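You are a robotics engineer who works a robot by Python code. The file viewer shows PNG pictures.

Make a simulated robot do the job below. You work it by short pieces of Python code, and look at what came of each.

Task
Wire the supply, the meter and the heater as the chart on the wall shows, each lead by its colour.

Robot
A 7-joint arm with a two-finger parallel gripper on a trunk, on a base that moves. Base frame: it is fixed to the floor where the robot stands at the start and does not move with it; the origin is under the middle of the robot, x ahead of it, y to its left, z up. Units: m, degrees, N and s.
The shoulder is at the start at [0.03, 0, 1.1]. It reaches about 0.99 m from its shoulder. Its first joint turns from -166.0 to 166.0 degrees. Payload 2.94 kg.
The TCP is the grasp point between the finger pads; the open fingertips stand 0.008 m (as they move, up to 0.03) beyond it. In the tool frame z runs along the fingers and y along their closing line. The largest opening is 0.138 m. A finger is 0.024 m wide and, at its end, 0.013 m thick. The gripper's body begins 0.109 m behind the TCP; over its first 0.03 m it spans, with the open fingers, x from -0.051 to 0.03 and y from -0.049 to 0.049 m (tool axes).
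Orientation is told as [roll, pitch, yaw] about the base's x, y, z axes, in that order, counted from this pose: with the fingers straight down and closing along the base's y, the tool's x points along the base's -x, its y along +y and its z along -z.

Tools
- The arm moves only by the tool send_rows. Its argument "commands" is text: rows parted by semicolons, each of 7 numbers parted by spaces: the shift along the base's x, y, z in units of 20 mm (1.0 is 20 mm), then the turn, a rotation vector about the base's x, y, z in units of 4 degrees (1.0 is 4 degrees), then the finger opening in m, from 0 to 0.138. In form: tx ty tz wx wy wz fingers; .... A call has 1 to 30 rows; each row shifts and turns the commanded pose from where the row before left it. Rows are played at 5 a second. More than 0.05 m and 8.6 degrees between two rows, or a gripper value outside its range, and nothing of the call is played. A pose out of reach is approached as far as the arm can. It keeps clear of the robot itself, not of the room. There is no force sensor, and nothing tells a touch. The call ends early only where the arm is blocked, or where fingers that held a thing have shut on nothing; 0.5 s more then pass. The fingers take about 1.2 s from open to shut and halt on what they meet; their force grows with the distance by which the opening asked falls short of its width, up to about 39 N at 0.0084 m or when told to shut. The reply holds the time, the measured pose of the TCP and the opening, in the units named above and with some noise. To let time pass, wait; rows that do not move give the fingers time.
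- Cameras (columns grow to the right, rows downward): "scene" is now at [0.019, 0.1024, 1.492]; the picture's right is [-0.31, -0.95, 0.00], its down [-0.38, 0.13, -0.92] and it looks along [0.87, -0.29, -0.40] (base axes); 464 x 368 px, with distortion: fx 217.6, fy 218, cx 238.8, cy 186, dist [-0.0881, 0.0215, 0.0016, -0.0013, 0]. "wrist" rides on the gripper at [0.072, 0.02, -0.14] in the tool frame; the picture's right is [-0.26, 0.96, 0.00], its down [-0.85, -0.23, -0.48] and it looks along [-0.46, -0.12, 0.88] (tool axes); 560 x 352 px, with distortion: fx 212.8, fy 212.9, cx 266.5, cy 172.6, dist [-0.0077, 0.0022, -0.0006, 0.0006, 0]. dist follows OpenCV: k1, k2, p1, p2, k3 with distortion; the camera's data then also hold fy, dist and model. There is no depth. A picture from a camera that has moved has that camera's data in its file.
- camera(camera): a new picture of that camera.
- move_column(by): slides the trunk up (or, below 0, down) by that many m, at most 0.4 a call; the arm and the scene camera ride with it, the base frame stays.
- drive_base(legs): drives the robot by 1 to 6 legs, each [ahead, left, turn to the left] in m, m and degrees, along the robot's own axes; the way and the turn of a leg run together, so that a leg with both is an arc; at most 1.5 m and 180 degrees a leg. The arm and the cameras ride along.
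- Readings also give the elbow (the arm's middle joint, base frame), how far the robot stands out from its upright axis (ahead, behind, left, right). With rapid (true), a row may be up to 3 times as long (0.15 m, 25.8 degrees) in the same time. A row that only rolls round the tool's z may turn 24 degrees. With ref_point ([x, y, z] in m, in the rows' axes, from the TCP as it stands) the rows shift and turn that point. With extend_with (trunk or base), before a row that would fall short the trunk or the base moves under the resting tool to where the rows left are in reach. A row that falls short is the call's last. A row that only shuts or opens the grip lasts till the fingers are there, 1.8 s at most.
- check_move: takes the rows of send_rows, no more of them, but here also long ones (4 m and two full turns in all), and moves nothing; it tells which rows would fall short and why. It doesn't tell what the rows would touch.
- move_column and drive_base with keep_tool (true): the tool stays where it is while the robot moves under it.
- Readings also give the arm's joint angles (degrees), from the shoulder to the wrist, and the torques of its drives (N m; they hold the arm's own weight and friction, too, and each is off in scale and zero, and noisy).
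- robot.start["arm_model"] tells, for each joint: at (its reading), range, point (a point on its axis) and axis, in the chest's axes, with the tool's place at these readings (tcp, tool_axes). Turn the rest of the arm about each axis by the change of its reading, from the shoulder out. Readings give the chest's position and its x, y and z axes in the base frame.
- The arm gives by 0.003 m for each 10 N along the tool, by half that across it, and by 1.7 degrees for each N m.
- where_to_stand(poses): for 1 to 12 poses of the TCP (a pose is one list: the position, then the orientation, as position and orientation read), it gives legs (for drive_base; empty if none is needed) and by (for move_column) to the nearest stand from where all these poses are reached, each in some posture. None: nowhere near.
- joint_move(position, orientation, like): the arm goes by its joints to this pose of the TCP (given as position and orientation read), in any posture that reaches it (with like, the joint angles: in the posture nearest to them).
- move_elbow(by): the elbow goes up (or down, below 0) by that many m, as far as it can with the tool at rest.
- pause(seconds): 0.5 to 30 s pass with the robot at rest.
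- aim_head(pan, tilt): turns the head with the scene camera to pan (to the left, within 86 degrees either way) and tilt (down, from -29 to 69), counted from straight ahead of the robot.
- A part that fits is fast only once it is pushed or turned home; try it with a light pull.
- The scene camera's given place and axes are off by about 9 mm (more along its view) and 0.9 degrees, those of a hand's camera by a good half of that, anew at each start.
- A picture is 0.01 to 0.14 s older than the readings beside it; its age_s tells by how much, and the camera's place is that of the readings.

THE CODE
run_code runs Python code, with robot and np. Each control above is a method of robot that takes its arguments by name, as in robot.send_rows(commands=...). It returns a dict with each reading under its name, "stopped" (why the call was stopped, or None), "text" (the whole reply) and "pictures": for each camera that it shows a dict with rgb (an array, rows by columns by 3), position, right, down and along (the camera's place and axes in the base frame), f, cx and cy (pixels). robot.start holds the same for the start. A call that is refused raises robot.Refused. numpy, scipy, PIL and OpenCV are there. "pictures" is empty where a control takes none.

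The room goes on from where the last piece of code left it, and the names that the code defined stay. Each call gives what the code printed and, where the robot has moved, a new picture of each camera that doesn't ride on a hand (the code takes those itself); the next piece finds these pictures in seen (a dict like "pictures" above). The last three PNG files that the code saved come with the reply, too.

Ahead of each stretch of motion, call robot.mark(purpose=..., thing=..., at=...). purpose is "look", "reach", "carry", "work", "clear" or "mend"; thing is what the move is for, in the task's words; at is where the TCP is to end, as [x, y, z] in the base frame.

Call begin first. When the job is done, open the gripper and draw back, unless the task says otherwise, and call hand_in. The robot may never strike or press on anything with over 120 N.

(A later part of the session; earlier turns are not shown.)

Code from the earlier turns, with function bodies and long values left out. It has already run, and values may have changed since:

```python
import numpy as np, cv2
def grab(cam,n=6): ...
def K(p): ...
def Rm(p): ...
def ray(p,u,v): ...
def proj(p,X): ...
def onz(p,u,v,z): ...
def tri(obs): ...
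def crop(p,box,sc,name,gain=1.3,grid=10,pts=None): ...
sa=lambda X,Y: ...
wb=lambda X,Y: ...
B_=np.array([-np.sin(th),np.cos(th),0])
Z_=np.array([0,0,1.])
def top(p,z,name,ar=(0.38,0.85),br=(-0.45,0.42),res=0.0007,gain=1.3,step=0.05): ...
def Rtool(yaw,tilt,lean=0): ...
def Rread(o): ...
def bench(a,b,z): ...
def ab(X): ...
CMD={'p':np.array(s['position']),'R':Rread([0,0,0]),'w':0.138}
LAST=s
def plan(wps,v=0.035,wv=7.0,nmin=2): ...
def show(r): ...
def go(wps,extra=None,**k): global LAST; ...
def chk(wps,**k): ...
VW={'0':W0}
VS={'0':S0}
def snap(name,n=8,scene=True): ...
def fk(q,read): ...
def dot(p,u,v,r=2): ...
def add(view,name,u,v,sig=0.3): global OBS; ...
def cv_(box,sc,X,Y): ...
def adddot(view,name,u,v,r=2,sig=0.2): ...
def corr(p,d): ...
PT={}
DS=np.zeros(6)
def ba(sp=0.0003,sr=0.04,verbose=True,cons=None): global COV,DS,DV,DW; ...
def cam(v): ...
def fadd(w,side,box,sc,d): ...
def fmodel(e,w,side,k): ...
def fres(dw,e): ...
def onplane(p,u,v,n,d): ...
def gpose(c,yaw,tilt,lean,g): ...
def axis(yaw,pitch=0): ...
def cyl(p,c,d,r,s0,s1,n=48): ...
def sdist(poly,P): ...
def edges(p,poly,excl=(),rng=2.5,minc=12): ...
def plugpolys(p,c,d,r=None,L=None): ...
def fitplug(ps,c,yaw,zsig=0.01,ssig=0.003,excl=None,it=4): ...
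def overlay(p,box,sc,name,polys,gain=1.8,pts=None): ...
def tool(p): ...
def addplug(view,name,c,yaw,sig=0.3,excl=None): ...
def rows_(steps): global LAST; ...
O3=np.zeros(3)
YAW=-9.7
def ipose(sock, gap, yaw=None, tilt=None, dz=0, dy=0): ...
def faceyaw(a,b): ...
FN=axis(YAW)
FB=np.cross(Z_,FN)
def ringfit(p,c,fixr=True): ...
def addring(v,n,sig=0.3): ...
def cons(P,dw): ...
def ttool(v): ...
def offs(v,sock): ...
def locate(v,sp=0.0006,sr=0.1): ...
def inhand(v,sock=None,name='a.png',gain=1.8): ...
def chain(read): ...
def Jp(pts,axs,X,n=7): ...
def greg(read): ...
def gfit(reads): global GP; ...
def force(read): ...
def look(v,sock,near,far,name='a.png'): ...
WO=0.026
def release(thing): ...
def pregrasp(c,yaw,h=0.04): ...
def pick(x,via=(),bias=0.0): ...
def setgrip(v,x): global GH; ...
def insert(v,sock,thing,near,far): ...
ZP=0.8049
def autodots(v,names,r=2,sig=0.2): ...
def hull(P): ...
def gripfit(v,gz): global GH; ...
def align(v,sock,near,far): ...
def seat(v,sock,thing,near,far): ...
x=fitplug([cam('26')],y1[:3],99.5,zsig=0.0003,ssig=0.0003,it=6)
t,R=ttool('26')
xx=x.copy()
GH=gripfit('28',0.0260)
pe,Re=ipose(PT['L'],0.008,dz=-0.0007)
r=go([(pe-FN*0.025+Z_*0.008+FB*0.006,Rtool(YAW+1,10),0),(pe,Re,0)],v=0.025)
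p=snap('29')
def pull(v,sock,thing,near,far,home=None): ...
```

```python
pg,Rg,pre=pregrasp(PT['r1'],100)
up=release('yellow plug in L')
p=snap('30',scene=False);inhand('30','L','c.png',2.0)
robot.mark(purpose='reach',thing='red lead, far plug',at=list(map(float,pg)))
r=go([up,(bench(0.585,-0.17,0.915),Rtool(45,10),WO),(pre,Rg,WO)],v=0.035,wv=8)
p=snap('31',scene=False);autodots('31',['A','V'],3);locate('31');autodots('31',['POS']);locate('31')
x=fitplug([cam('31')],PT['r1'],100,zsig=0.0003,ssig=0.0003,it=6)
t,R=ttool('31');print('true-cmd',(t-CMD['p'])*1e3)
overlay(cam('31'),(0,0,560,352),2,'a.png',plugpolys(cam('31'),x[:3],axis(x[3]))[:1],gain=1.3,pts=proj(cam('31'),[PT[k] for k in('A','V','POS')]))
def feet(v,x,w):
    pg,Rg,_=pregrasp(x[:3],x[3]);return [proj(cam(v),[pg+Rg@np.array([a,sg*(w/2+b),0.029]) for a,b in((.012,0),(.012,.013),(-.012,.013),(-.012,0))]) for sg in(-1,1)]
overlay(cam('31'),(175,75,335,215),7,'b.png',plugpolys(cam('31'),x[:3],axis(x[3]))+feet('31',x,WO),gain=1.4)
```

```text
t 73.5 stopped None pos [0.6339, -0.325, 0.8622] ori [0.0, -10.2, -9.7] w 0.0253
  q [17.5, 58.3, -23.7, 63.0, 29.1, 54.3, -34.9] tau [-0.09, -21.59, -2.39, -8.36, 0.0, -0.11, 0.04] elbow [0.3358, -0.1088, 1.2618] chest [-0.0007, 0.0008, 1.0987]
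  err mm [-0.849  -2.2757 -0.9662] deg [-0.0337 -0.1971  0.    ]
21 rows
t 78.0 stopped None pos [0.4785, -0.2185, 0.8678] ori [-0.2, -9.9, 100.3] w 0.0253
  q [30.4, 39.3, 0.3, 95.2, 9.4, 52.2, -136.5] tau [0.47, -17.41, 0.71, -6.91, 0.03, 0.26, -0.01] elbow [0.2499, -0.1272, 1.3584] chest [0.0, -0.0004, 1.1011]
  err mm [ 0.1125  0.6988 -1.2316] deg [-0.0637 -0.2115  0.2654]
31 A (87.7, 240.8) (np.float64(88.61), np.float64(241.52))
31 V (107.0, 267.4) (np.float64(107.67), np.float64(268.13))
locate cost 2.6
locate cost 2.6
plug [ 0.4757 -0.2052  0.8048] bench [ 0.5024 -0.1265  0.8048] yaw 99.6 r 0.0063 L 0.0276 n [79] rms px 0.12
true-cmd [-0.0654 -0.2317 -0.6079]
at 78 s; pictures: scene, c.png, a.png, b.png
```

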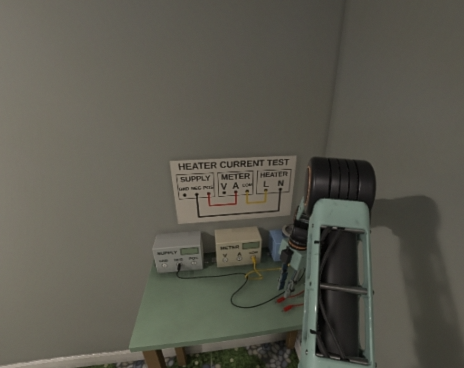

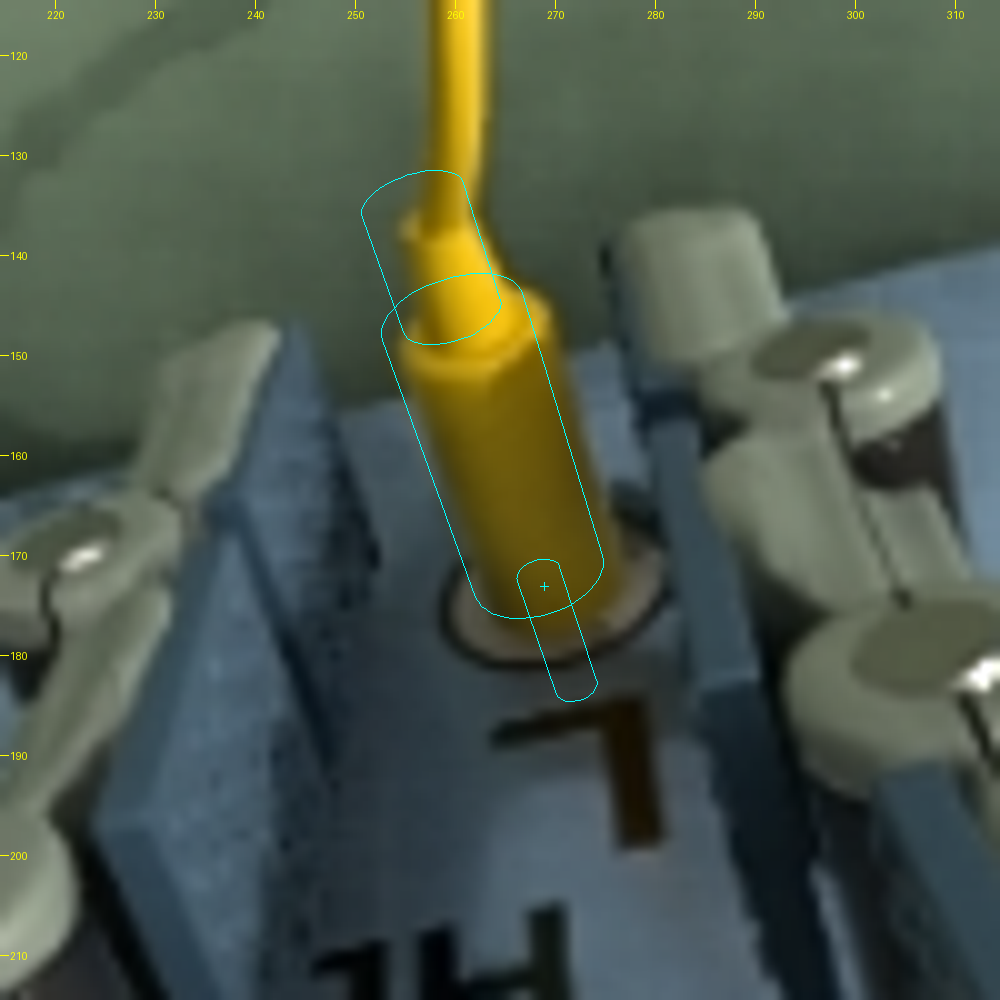

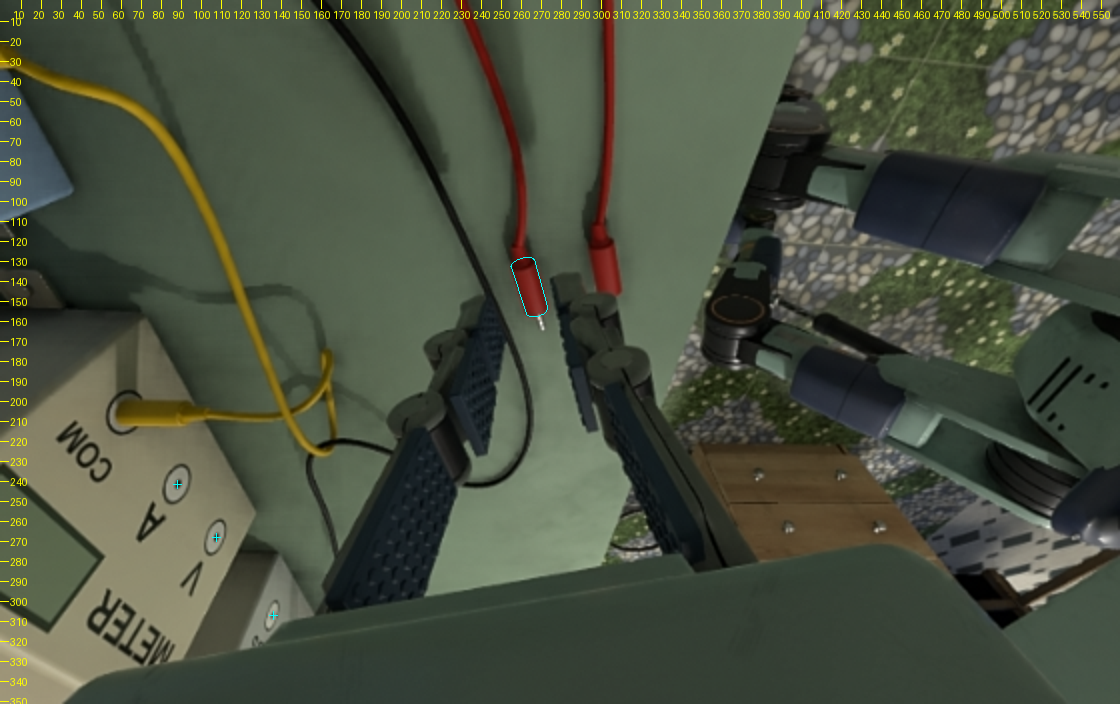

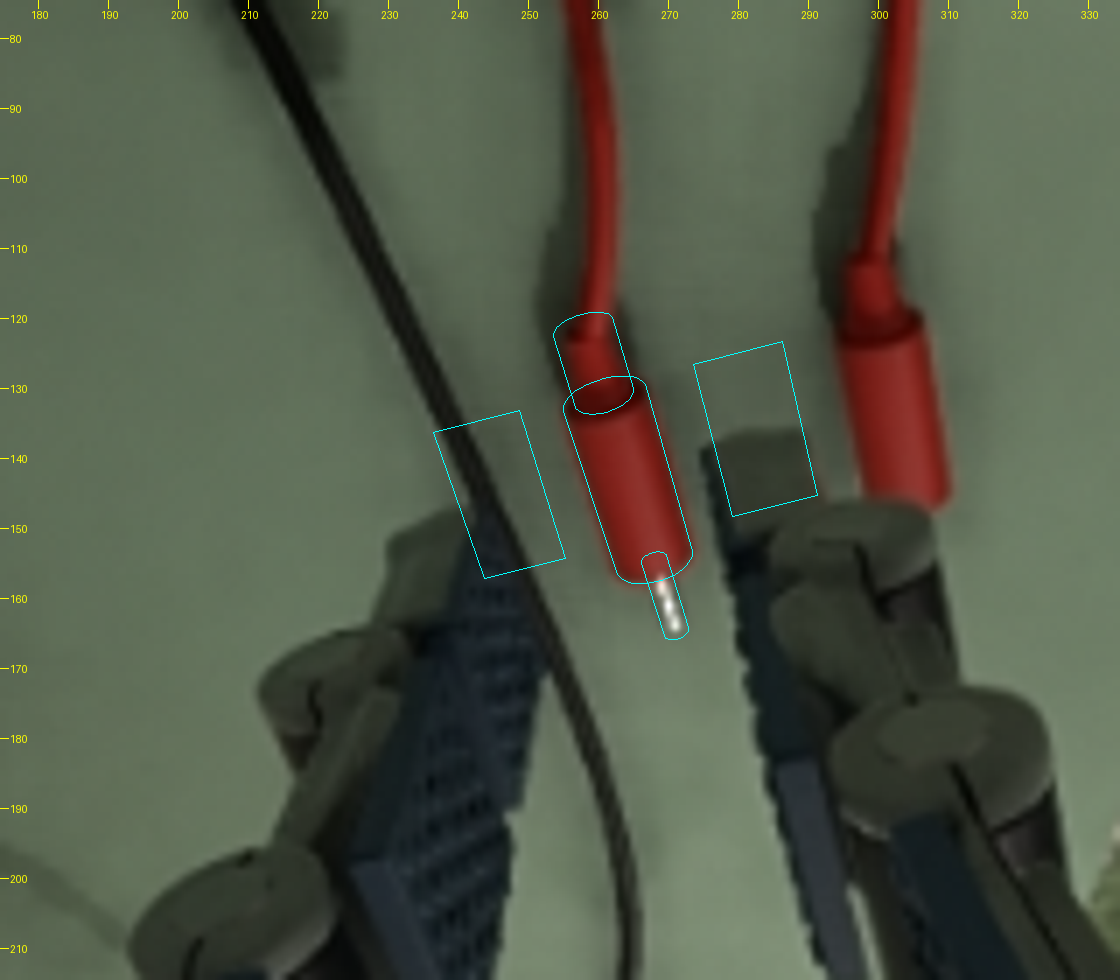

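```python
pg,Rg,pre=pregrasp(x[:3],x[3]);pg=pg+Rg[:,1]*0.003+Z_*0.0002
r=go([(pg-0.018*Rg[:,2],Rg,0.020),(pg,Rg,0.020)],v=0.012);force(r)
p=snap('32',scene=False);autodots('32',['A','V'],3);locate('32')
t,R=ttool('32');print('plug in tool',R.T@(x[:3]-t))
overlay(cam('32'),(175,75,335,215),7,'b.png',plugpolys(cam('32'),x[:3],axis(x[3])),gain=1.6)
```

```text
6 rows
t 79.5 stopped None pos [0.4731, -0.2124, 0.8317] ori [-0.1, -9.8, 99.8] w 0.0196
  q [30.3, 42.4, 0.8, 97.4, 9.7, 46.8, -136.3] tau [-0.57, -15.92, 1.37, -5.69, 0.21, -0.07, 0.03] elbow [0.2619, -0.1333, 1.3444] chest [-0.0004, -0.0004, 1.1012]
  err mm [-0.611  -0.8447  1.8881] deg [-0.1805 -0.1308  0.1717]
hand pushes: ahead 0.8 left 1.0 up -4.0 N res [-0.46 -0.21  0.04  0.01 -0.08  0.    0.04]
32 A (56.7, 270.9) (np.float64(58.69), np.float64(271.4))
locate cost 4.2
plug in tool [-0.0012 -0.0021  0.026 ]
at 80 s; pictures: scene, b.png
```

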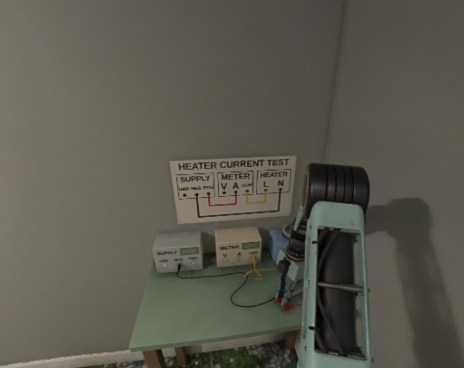

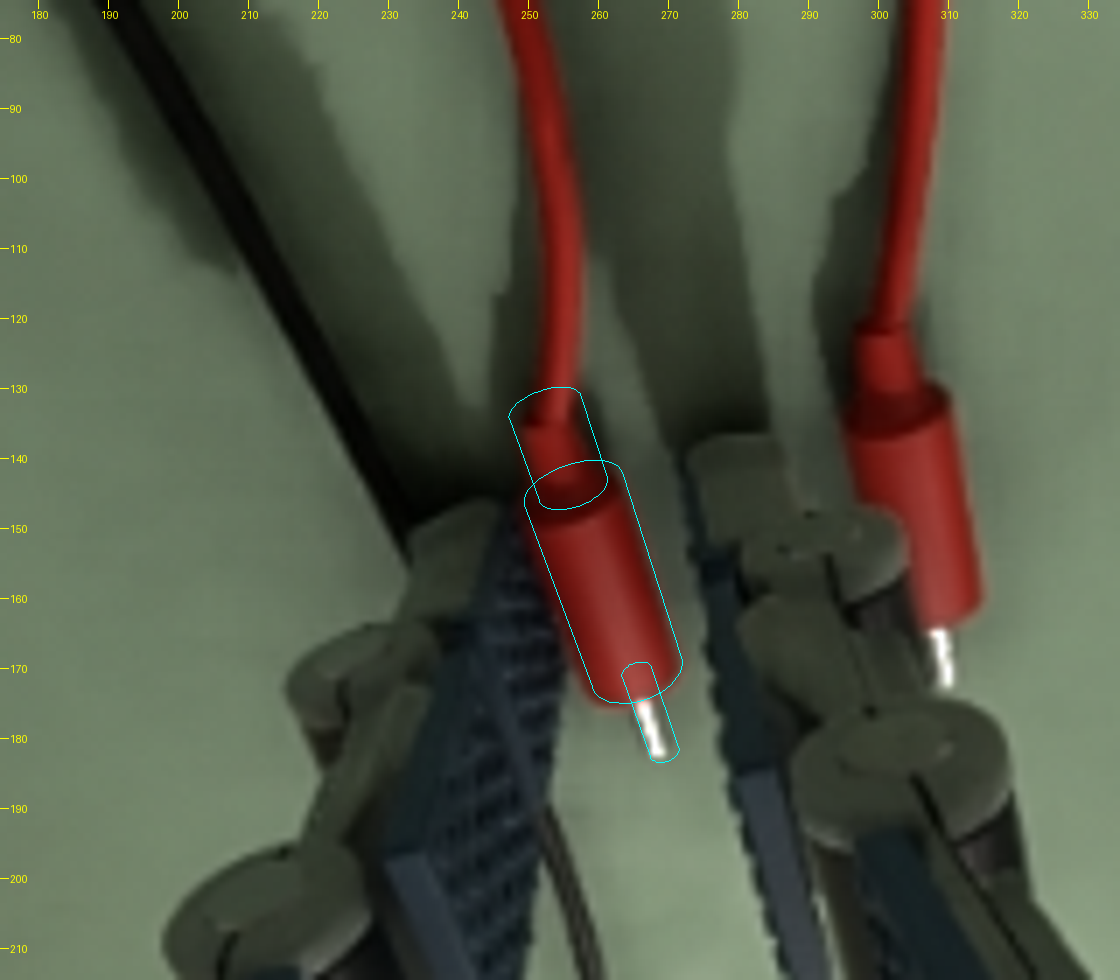

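```python
r=rows_([(O3,0.0)]);force(r)
p=snap('33');autodots('33',['A'],3);locate('33');setgrip('33',x);GH=gripfit('33',float(np.clip(GH[2],0.0253,0.026)));inhand('33',gain=1.6)
cs=corr(VS['33'],DS)
print('hook',[ab(tri([(cam('31'),162,226.5),(cam('29c'),u,v)])[0]) for u,v in [(540,8)]], ab(tri([(cam('31'),162,226.5),(cs,246.3,275.5)])[0]), ab(tri([(cam('31'),154,232),(cs,243,273)])[0]))
crop(VS['33'],(140,215,340,335),6,'b.png')
```

```text
t 80.5 stopped None pos [0.4739, -0.2126, 0.8301] ori [-0.2, -9.9, 99.8] w 0.0129
  q [30.5, 42.4, 0.9, 97.4, 9.8, 46.8, -136.4] tau [-0.63, -16.95, 1.38, -5.61, 0.28, 0.0, 0.02] elbow [0.2619, -0.1333, 1.3444] chest [-0.0002, -0.0004, 1.101]
  err mm [ 0.189  -1.0447  0.2881] deg [-0.0654 -0.211   0.1543]
hand pushes: ahead 0.8 left 1.1 up -2.8 N res [-0.5  -0.68 -0.04  0.29 -0.06 -0.03  0.03]
33 A (57.5, 270.6) (np.float64(58.54), np.float64(271.83))
locate cost 3.6
plug in tool [-0.0015 -0.002   0.0253]
33 grip fit gx -0.0020 n 7
hook [array([0.6497, 0.0391, 0.7778])] [ 0.6168 -0.0226  0.8268] [ 0.6293 -0.0119  0.8276]
at 81 s; pictures: scene, a.png, b.png
```

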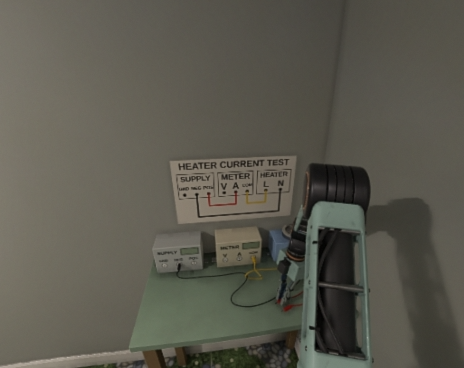

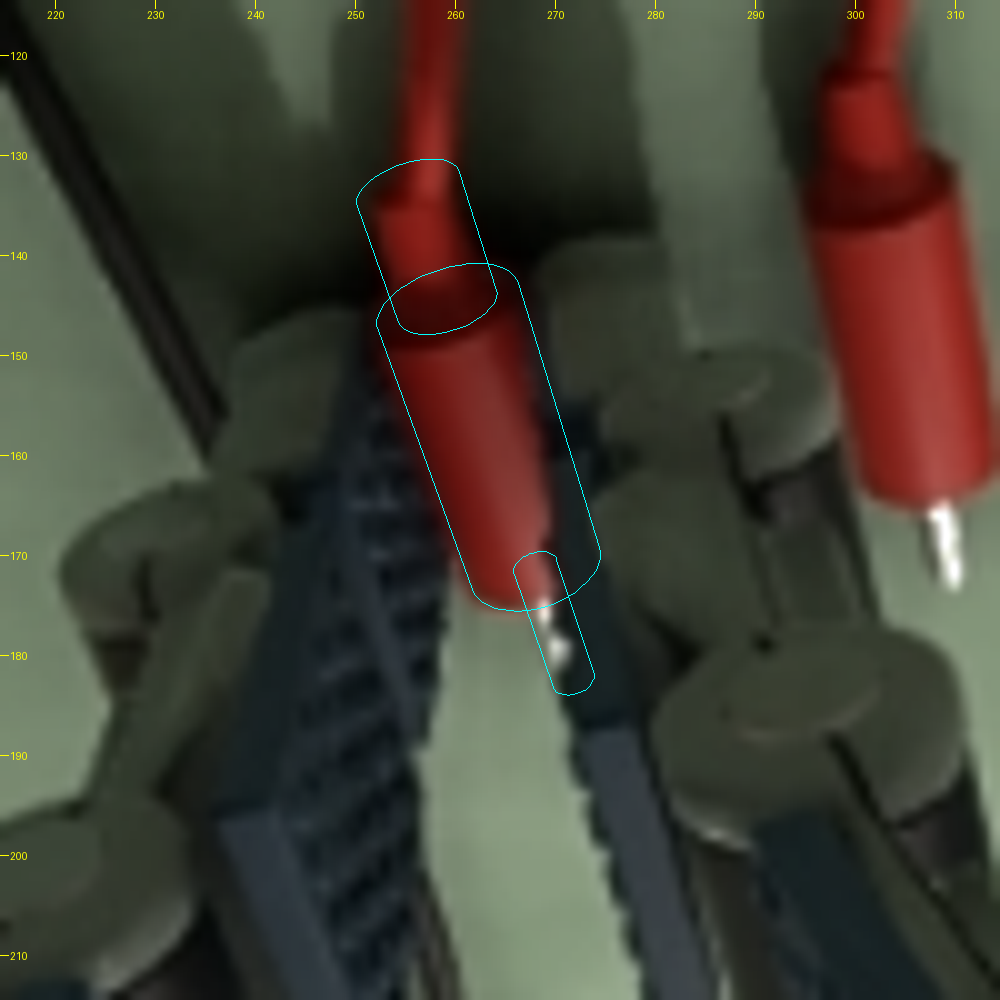

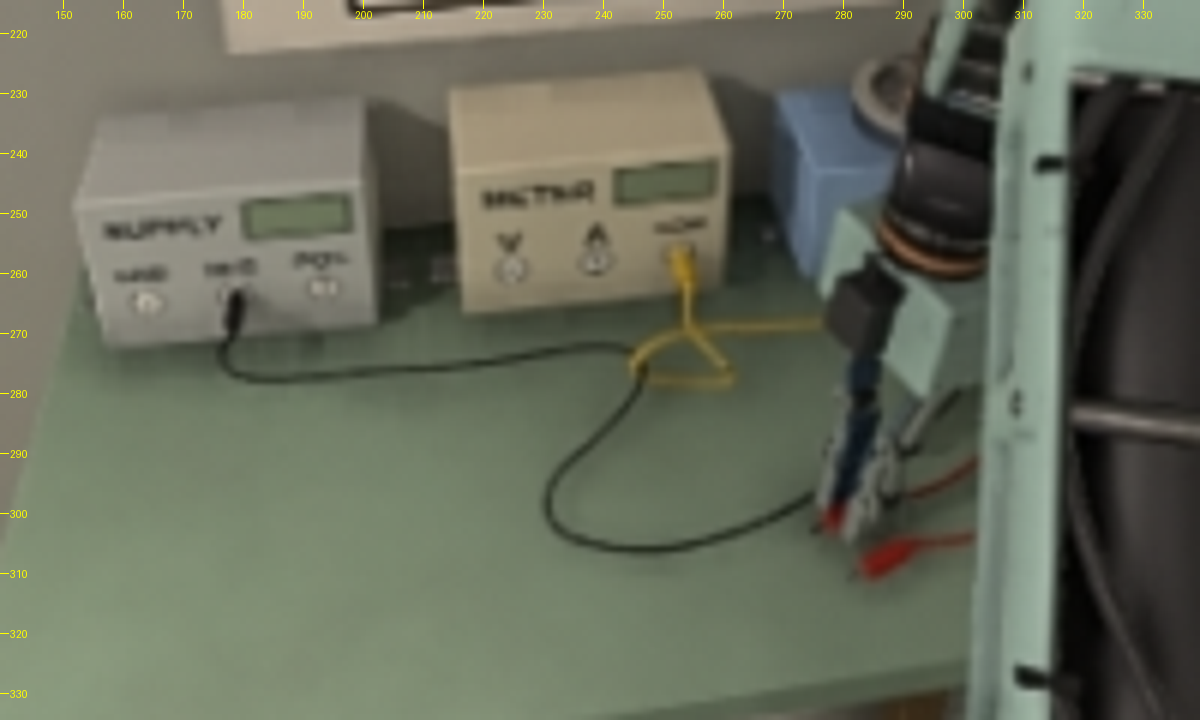

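```python
GH=np.array([-0.0017,0,0.0253])
assert CMD['w']==0
pe,Re=ipose(PT['A'],0.008,dz=-0.0007)
robot.mark(purpose='carry',thing='red lead to the meter A socket',at=list(map(float,pe)))
r=go([(CMD['p']+Z_*0.035+B_*0.004,Rtool(94,10),0),(bench(0.55,-0.035,0.91),Rtool(42,10),0),(bench(0.64,-0.005,0.895),Rtool(-5,10),0),(pe,Re,0)],v=0.03,wv=7.5)
p=snap('34');force(r)
align('34','A',['V'],['POS']);offs('34','A')
inhand('34','A',gain=1.7)
crop(p,(0,0,560,352),2,'b.png',grid=20,gain=1.4,pts=proj(cam('34'),[PT[k] for k in('A','V','L','POS','COM')]))
crop(VS['34'],(140,215,340,335),6,'c.png')
```

```text
18 rows
t 84.6 stopped None pos [0.6506, -0.1114, 0.8625] ori [-0.1, -10.4, -9.6] w 0.0134
  q [-6.1, 49.7, -25.6, 81.5, 27.8, 44.2, -18.8] tau [0.36, -20.14, -2.64, -7.37, -0.03, -0.34, -0.04] elbow [0.3212, 0.0164, 1.3089] chest [0.0005, 0.0002, 1.0994]
  err mm [ 0.87    0.6031 -0.3499] deg [-0.1641 -0.3778  0.0823]
hand pushes: ahead -0.3 left -0.2 up 0.9 N res [-0.24 -0.18 -0.01  0.15 -0.03 -0.03 -0.01]
34 V (337.2, 175.3) (np.float64(336.77), np.float64(175.06))
locate cost 0.4
34 POS (490.2, 140.1) (np.float64(490.86), np.float64(139.81))
locate cost 1.9
ring off mm [-0.1746 -0.0159 10.4   ] n 25 rms mm 0.04
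34 A [273.1617 189.4877]
locate cost 2.1
34 hole - tip: ahead 8.1 left -0.6 up 1.3 mm | true-cmd: -0.3 0.5 -0.9 [-0.22 -0.4   0.22]
at 85 s; pictures: scene, a.png, b.png, c.png
```

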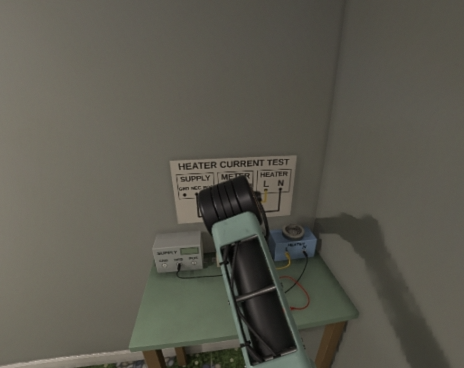

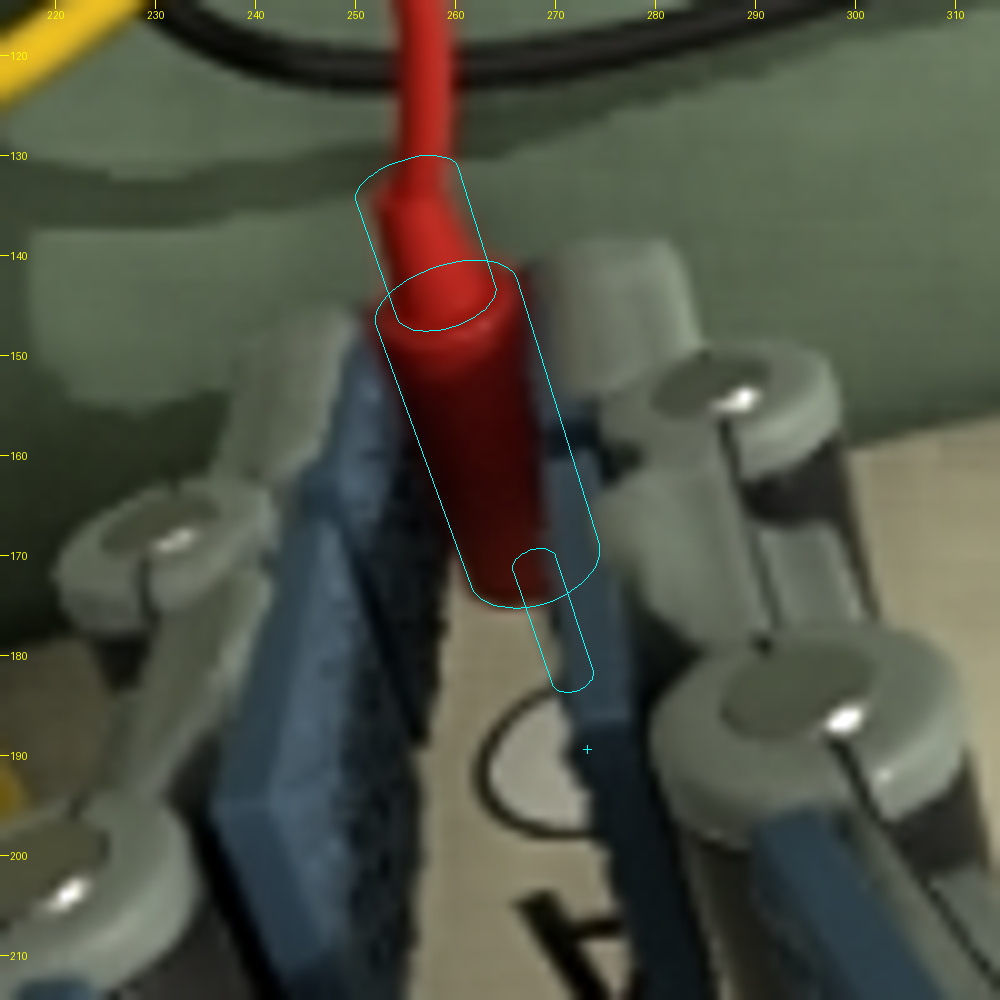

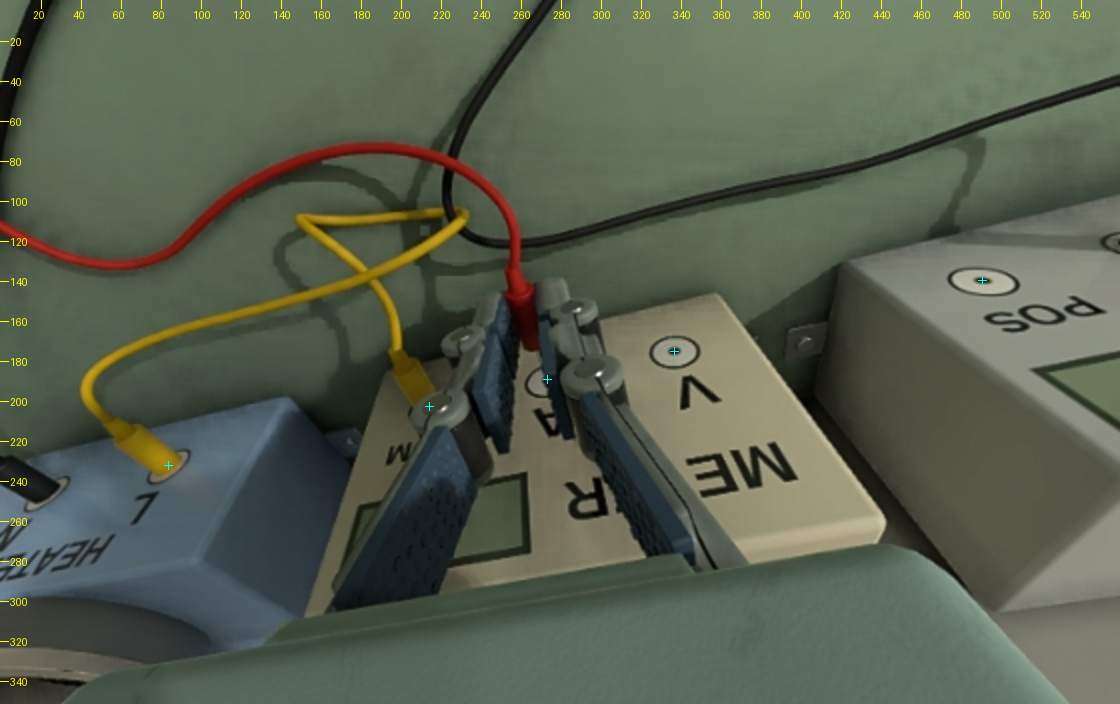

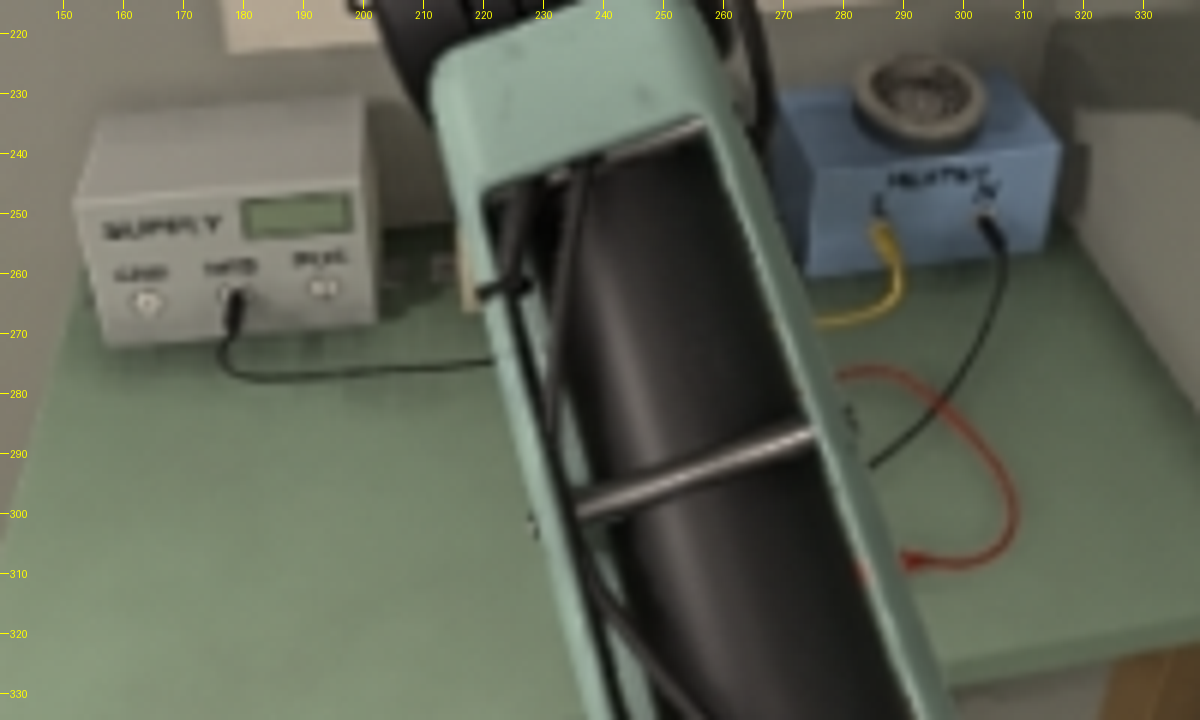

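```python
home=insert('34','A','red plug',['V'],['POS'])
if '34b' in VW and offs('34b','A')@FN<-0.0138: pull('34','A','red plug',['V'],['POS'])
```

```text
34 hole - tip: ahead 8.1 left -0.6 up 1.3 mm | true-cmd: -0.3 0.5 -0.9 [-0.22 -0.4   0.22]
5 rows
t 85.9 stopped None pos [0.6633, -0.1145, 0.8629] ori [-0.1, -9.8, -9.5] w 0.0128
  q [-5.1, 52.0, -25.6, 76.6, 27.5, 47.3, -17.8] tau [1.15, -18.99, -3.0, -8.07, 0.04, -1.2, -0.03] elbow [0.3333, 0.0124, 1.2989] chest [0.0009, 0.0006, 1.1003]
  err mm [-1.4755  0.3981 -0.5776] deg [-0.0638  0.2136  0.1828]
hand pushes: ahead 3.6 left -1.1 up -2.8 N res [-0.02  0.15 -0.13 -0.05  0.02  0.01 -0.02]
34a V (334.8, 163.4) (np.float64(336.29), np.float64(163.0))
locate cost 3.4
34a POS (496.6, 125.0) (np.float64(496.71), np.float64(125.25))
locate cost 3.9
34a hole - tip: ahead -5.0 left -0.1 up 0.4 mm | true-cmd: -2.1 0.3 -0.2 [-0.05  0.31  0.18]
hand pushes: ahead 3.6 left -1.1 up -2.8 N res [-0.02  0.15 -0.13 -0.05  0.02  0.01 -0.02]
5 rows
t 87.0 stopped None pos [0.6735, -0.1159, 0.8632] ori [-0.1, -9.0, -9.5] w 0.0128
  q [-4.2, 54.3, -25.6, 71.9, 27.0, 50.6, -16.6] tau [1.65, -22.23, -3.91, -13.62, 0.65, -4.7, -0.08] elbow [0.3379, 0.009, 1.2876] chest [-0.0012, 0.0, 1.1004]
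  err mm [-8.0324  1.8624 -0.2776] deg [0.0695 1.0024 0.1835]
hand pushes: ahead 16.0 left -1.7 up -3.0 N res [ 0.13  0.39 -0.12 -0.24 -0.01  0.02 -0.09]
34b V (334.8, 154.4) (np.float64(335.32), np.float64(153.99))
locate cost 0.6
34b POS (501.6, 114.1) (np.float64(500.97), np.float64(114.21))
locate cost 1.5
34b hole - tip: ahead -14.9 left -0.3 up 0.5 mm | true-cmd: -8.9 0.5 0.2 [0.11 1.15 0.25]
34b hole - tip: ahead -14.9 left -0.3 up 0.5 mm | true-cmd: -8.9 0.5 0.2 [0.11 1.15 0.25]
hand pushes: ahead 16.0 left -1.7 up -3.0 N res [ 0.13  0.39 -0.12 -0.24 -0.01  0.02 -0.09]
3 rows
t 87.8 stopped None pos [0.6731, -0.1157, 0.8627] ori [-0.2, -9.9, -9.6] w 0.0128
  q [-4.7, 53.2, -25.5, 74.2, 27.2, 48.3, -17.0] tau [-0.09, -21.22, -3.22, -7.04, -0.13, -0.05, -0.04] elbow [0.3376, 0.0102, 1.2916] chest [0.0007, -0.0007, 1.1002]
  err mm [ 1.2516  0.4071 -0.7776] deg [-0.1774  0.1316  0.0654]
hand pushes: ahead -1.6 left -0.4 up 1.6 N res [-0.82 -0.17 -0.41  0.35 -0.02 -0.04 -0.01]
34c V (334.4, 154.7) (np.float64(335.52), np.float64(154.04))
locate cost 2.4
34c POS (502.2, 113.7) (np.float64(501.52), np.float64(114.13))
locate cost 4.1
34c hole - tip: ahead -14.8 left -0.2 up 0.5 mm | true-cmd: 0.4 0.5 -0.3 [-0.09  0.1   0.16]
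at 88 s; pictures: scene, b.png, a.png, c.png
```

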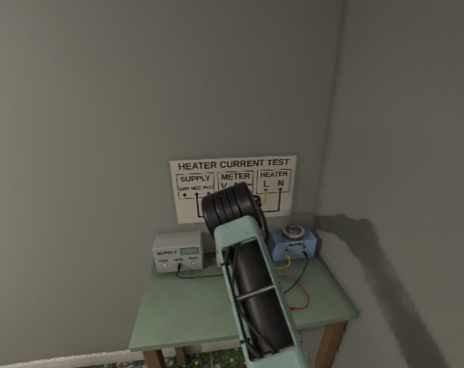

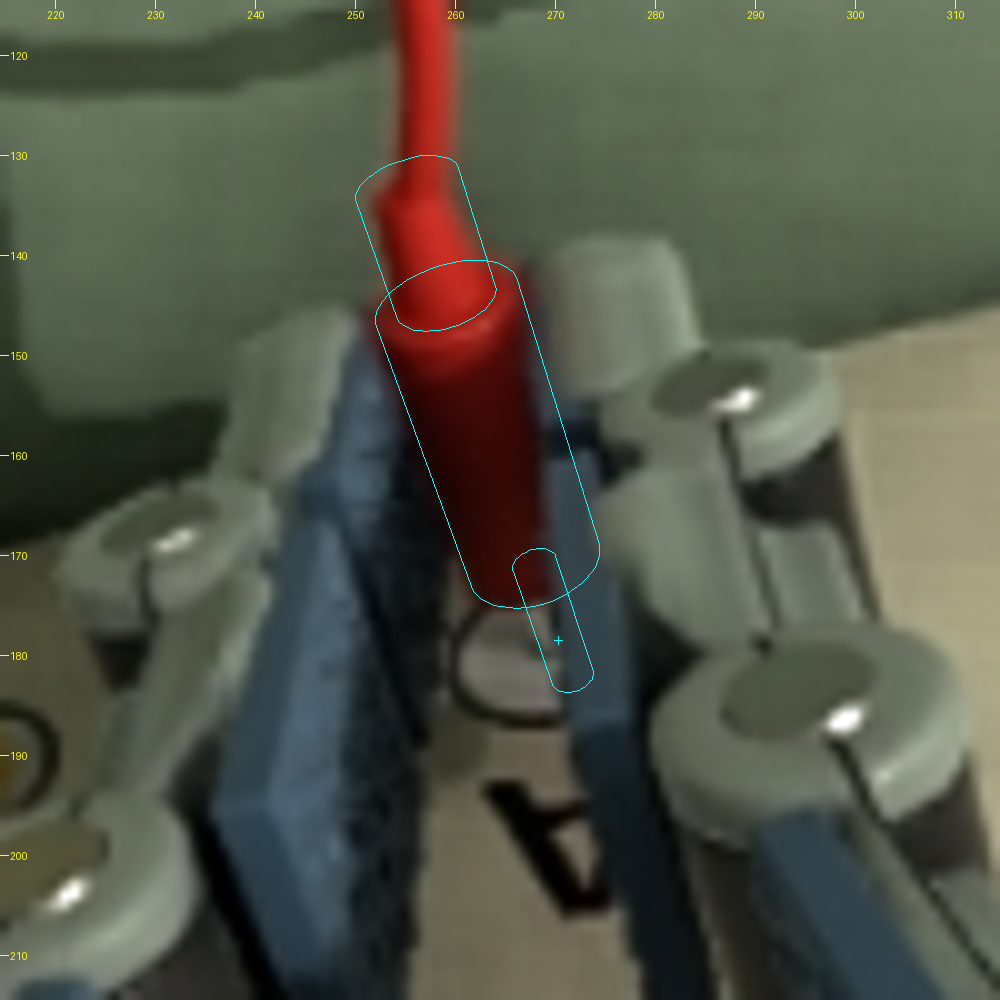

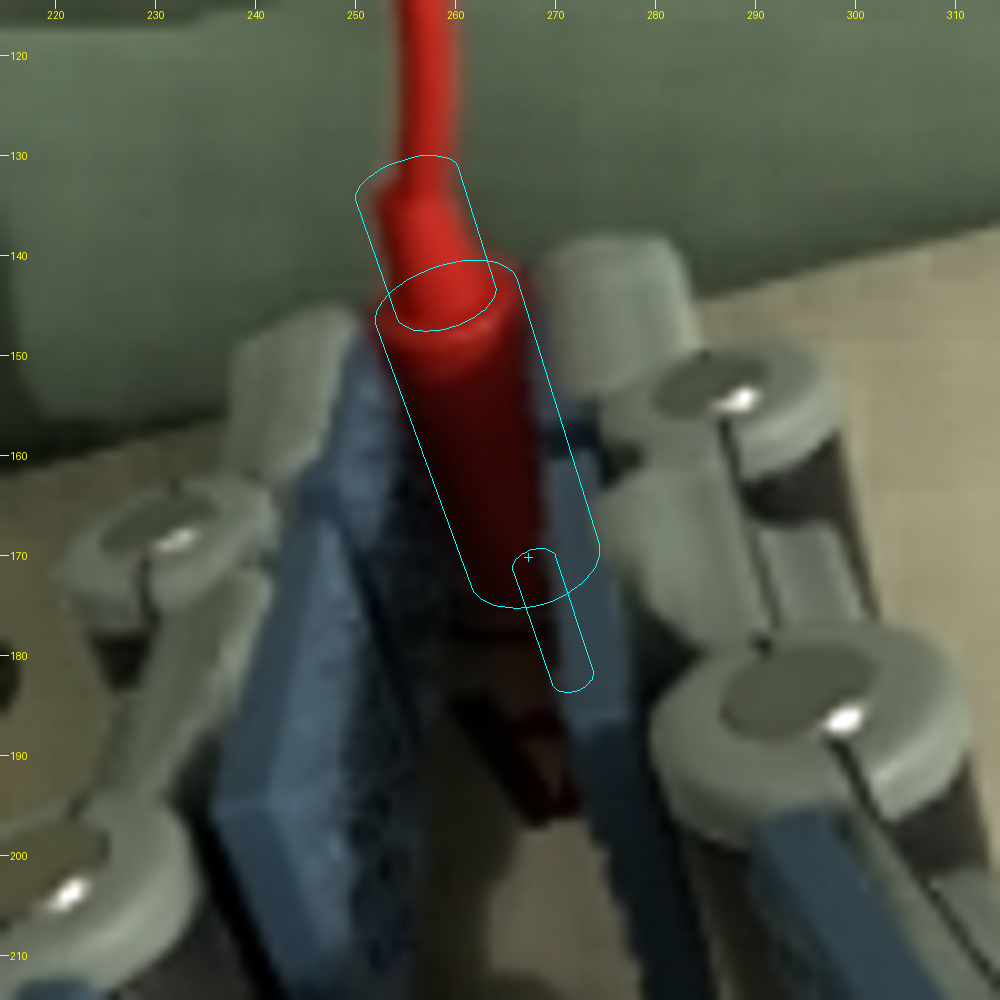

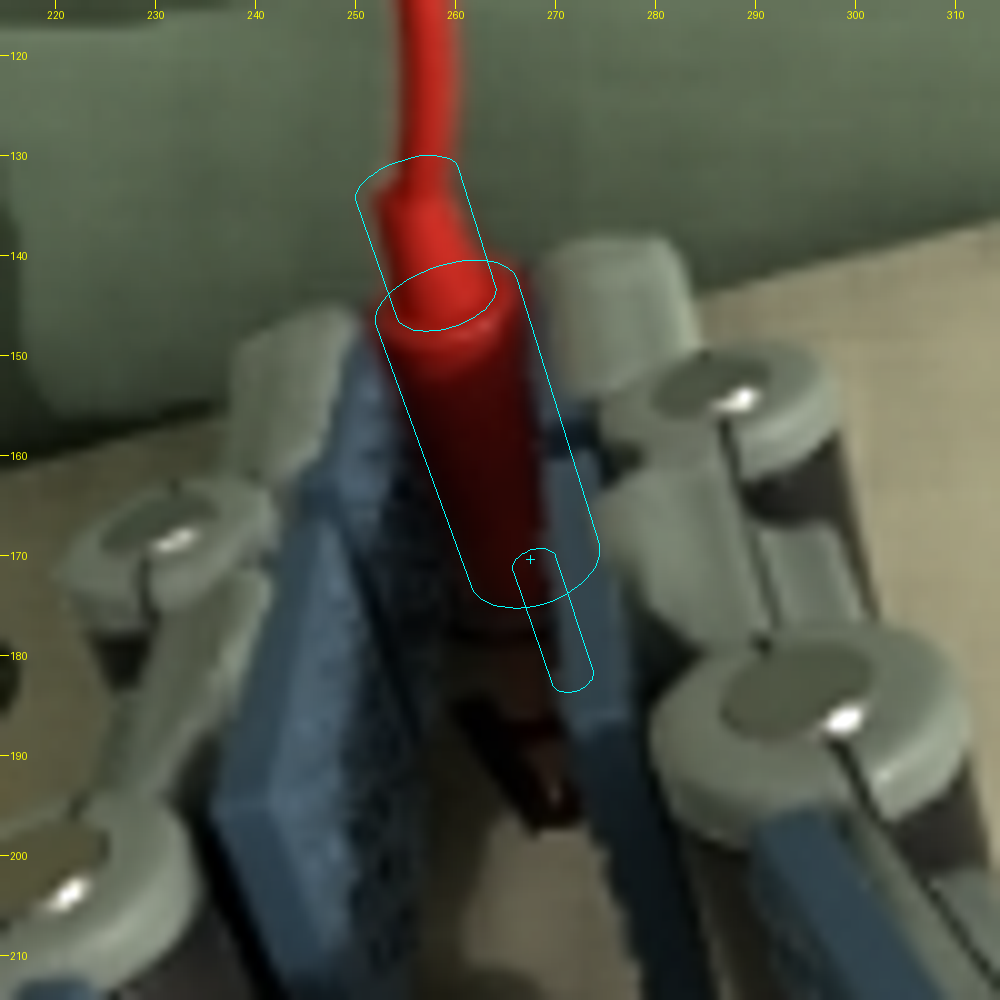

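```python
cs=corr(grab('scene',12),DS)
tail=onz(cs,293,307.7,ZP);print(ab(tail),ab(onz(cs,282.7,309.3,ZP)))
c0_=tail+axis(84)*0.024
pg,Rg,pre=pregrasp(c0_,84,0.05)
up=release('red plug in A')
p=snap('35',scene=False);inhand('35','A','c.png',2.2)
robot.mark(purpose='reach',thing='red lead, second plug',at=list(map(float,pg)))
r=go([up,(bench(0.57,-0.075,0.925),Rtool(36,10),WO),(pre,Rg,WO)],v=0.038,wv=8)
p=snap('36');autodots('36',['V'],3);locate('36')
def redblob(p,c,rad=30):
    u=proj(p,c)[0];a=p['rgb'];m=((a[...,0]>1.5*a[...,1])&(a[...,0]>30)).astype(np.uint8)
    m=cv2.morphologyEx(m,cv2.MORPH_OPEN,cv2.getStructuringElement(cv2.MORPH_ELLIPSE,(9,9)));ys,xs=np.nonzero(m);k=np.hypot(xs-u[0],ys-u[1])<rad
    P=np.array([onz(p,a_,b_,ZP) for a_,b_ in zip(xs[k],ys[k])]);mu=P.mean(0);d=np.linalg.svd(P-mu)[2][0];d*=np.sign(d[1]);return mu,np.degrees(np.arctan2(d[1],d[0]))
mu,yw=redblob(cam('36'),c0_);print(mu,yw)
x=fitplug([cam('36')],mu,yw,zsig=0.0003,ssig=0.0003,it=6)
t,R=ttool('36');print('true-cmd',(t-CMD['p'])*1e3)
overlay(cam('36'),(0,0,560,352),2,'a.png',plugpolys(cam('36'),x[:3],axis(x[3]))[:1],gain=1.3,pts=proj(cam('36'),[PT[k] for k in('V','POS')]))
overlay(cam('36'),(175,75,335,215),7,'b.png',plugpolys(cam('36'),x[:3],axis(x[3]))+feet('36',x,WO),gain=1.4)
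```

```text
[ 0.462  -0.1601  0.8049] [ 0.4624 -0.1226  0.8049]
t 88.4 stopped None pos [0.6724, -0.1159, 0.8638] ori [-0.2, -9.9, -9.6] w 0.0255
  q [-4.8, 53.0, -25.5, 74.5, 27.2, 48.1, -17.0] tau [0.51, -20.76, -2.73, -7.38, -0.05, -0.27, -0.05] elbow [0.3357, 0.0103, 1.2952] chest [0.0003, -0.0006, 1.1003]
  err mm [0.5516 0.2071 0.3224] deg [-0.1774  0.1316  0.0654]
19 rows
t 92.7 stopped None pos [0.4313, -0.2226, 0.8779] ori [0.1, -9.8, 83.8] w 0.0255
  q [31.4, 32.4, -3.4, 106.1, 14.3, 47.3, -128.5] tau [1.07, -15.84, 0.4, -6.24, 0.05, 0.21, -0.06] elbow [0.2175, -0.1177, 1.3836] chest [0.0003, -0.0006, 1.0999]
  err mm [-0.1048 -0.1115 -1.0925] deg [-0.1884  0.1192 -0.1828]
Traceback (most recent call last):
  File "code50", line 10, in <module>
    p=snap('36');autodots('36',['V'],3);locate('36')
                                        ~~~~~~^^^^^^
  File "code21", line 10, in locate
    oo=least_squares(f,np.zeros(6),x_scale=0.001);DV[v]=oo.x;print('locate cost %.1f'%(2*oo.cost))
  File "code21", line 9, in <lambda>
    f=lambda d:np.r_[d[:3]/sp,d[3:]/np.radians(sr),((proj(corr(VW[v],DW+d),[PT[o[1]] for o in os_])-np.array([o[2:4] for o in os_]))/np.array([o[4] for o in os_])[:,None]).ravel()]
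                                                     ~~~~^^^^^^^^^^^^^^^^^^^^^^^^^^^^^^^^^^^^^^^^^^
  File "code2", line 14, in proj
    X=np.atleast_2d(np.array(X,float)); c=(Rm(p)@(X-p['position']).T).T
                                                  ~^~~~~~~~~~~~~~
ValueError: operands could not be broadcast together with shapes (1,0) (3,)
at 93 s; pictures: scene, c.png
```

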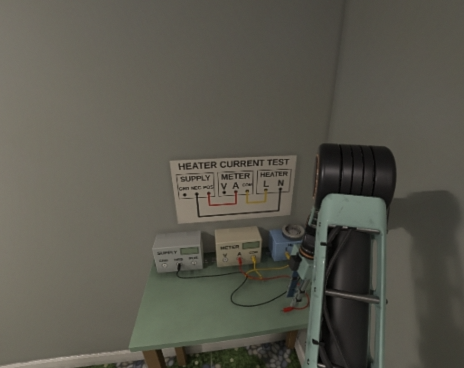

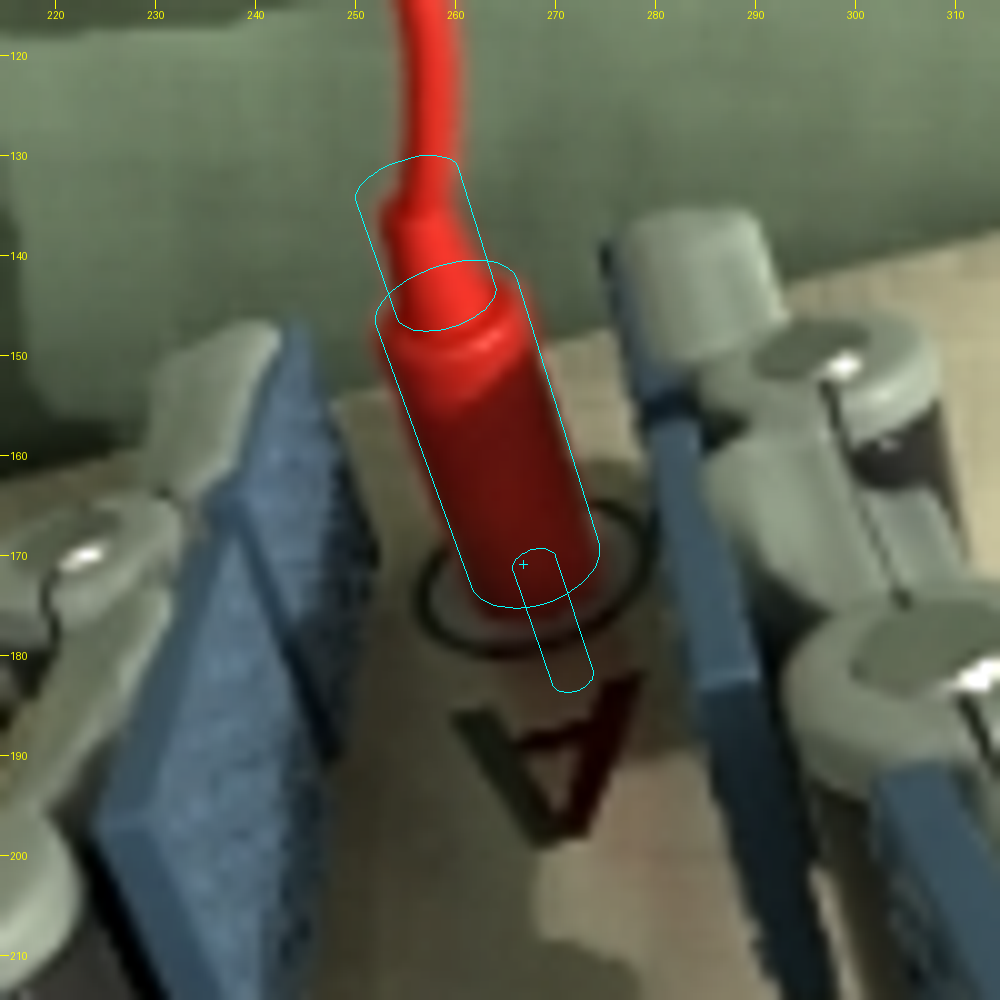

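```python
u=proj(cam('36'),PT['V'])[0];print(u)
if u[1]<305: adddot('36','V',float(u[0]),float(u[1]),2,0.3);locate('36')
def redblob(p,c,rad=30):
    u=proj(p,c)[0];a=p['rgb'];m=((a[...,0]>1.5*a[...,1])&(a[...,0]>30)).astype(np.uint8)
    m=cv2.morphologyEx(m,cv2.MORPH_OPEN,cv2.getStructuringElement(cv2.MORPH_ELLIPSE,(9,9)));ys,xs=np.nonzero(m);k=np.hypot(xs-u[0],ys-u[1])<rad
    P=np.array([onz(p,a_,b_,ZP) for a_,b_ in zip(xs[k],ys[k])]);mu=P.mean(0);d=np.linalg.svd(P-mu)[2][0];d*=np.sign(d[1]);return mu,np.degrees(np.arctan2(d[1],d[0]))
mu,yw=redblob(cam('36'),c0_);print(mu,yw)
x=fitplug([cam('36')],mu,yw,zsig=0.0003,ssig=0.0003,it=6)
t,R=ttool('36');print('true-cmd',(t-CMD['p'])*1e3)
overlay(cam('36'),(0,0,560,352),2,'a.png',plugpolys(cam('36'),x[:3],axis(x[3]))[:1],gain=1.3,pts=proj(cam('36'),[PT[k] for k in('V','POS')]))
overlay(cam('36'),(175,75,335,215),7,'b.png',plugpolys(cam('36'),x[:3],axis(x[3]))+feet('36',x,WO),gain=1.4)
```

```text
[139.4961 285.7043]
36 V (139.5, 285.7) (np.float64(140.74), np.float64(285.63))
locate cost 2.7
[ 0.4323 -0.2103  0.8049] 86.0375034194645
plug [ 0.4323 -0.2085  0.8049] bench [ 0.4601 -0.1367  0.8049] yaw 85.4 r 0.0062 L 0.0275 n [76] rms px 0.11
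true-cmd [-0.804  -0.0003 -0.9853]
at 93 s; pictures: a.png, b.png
```

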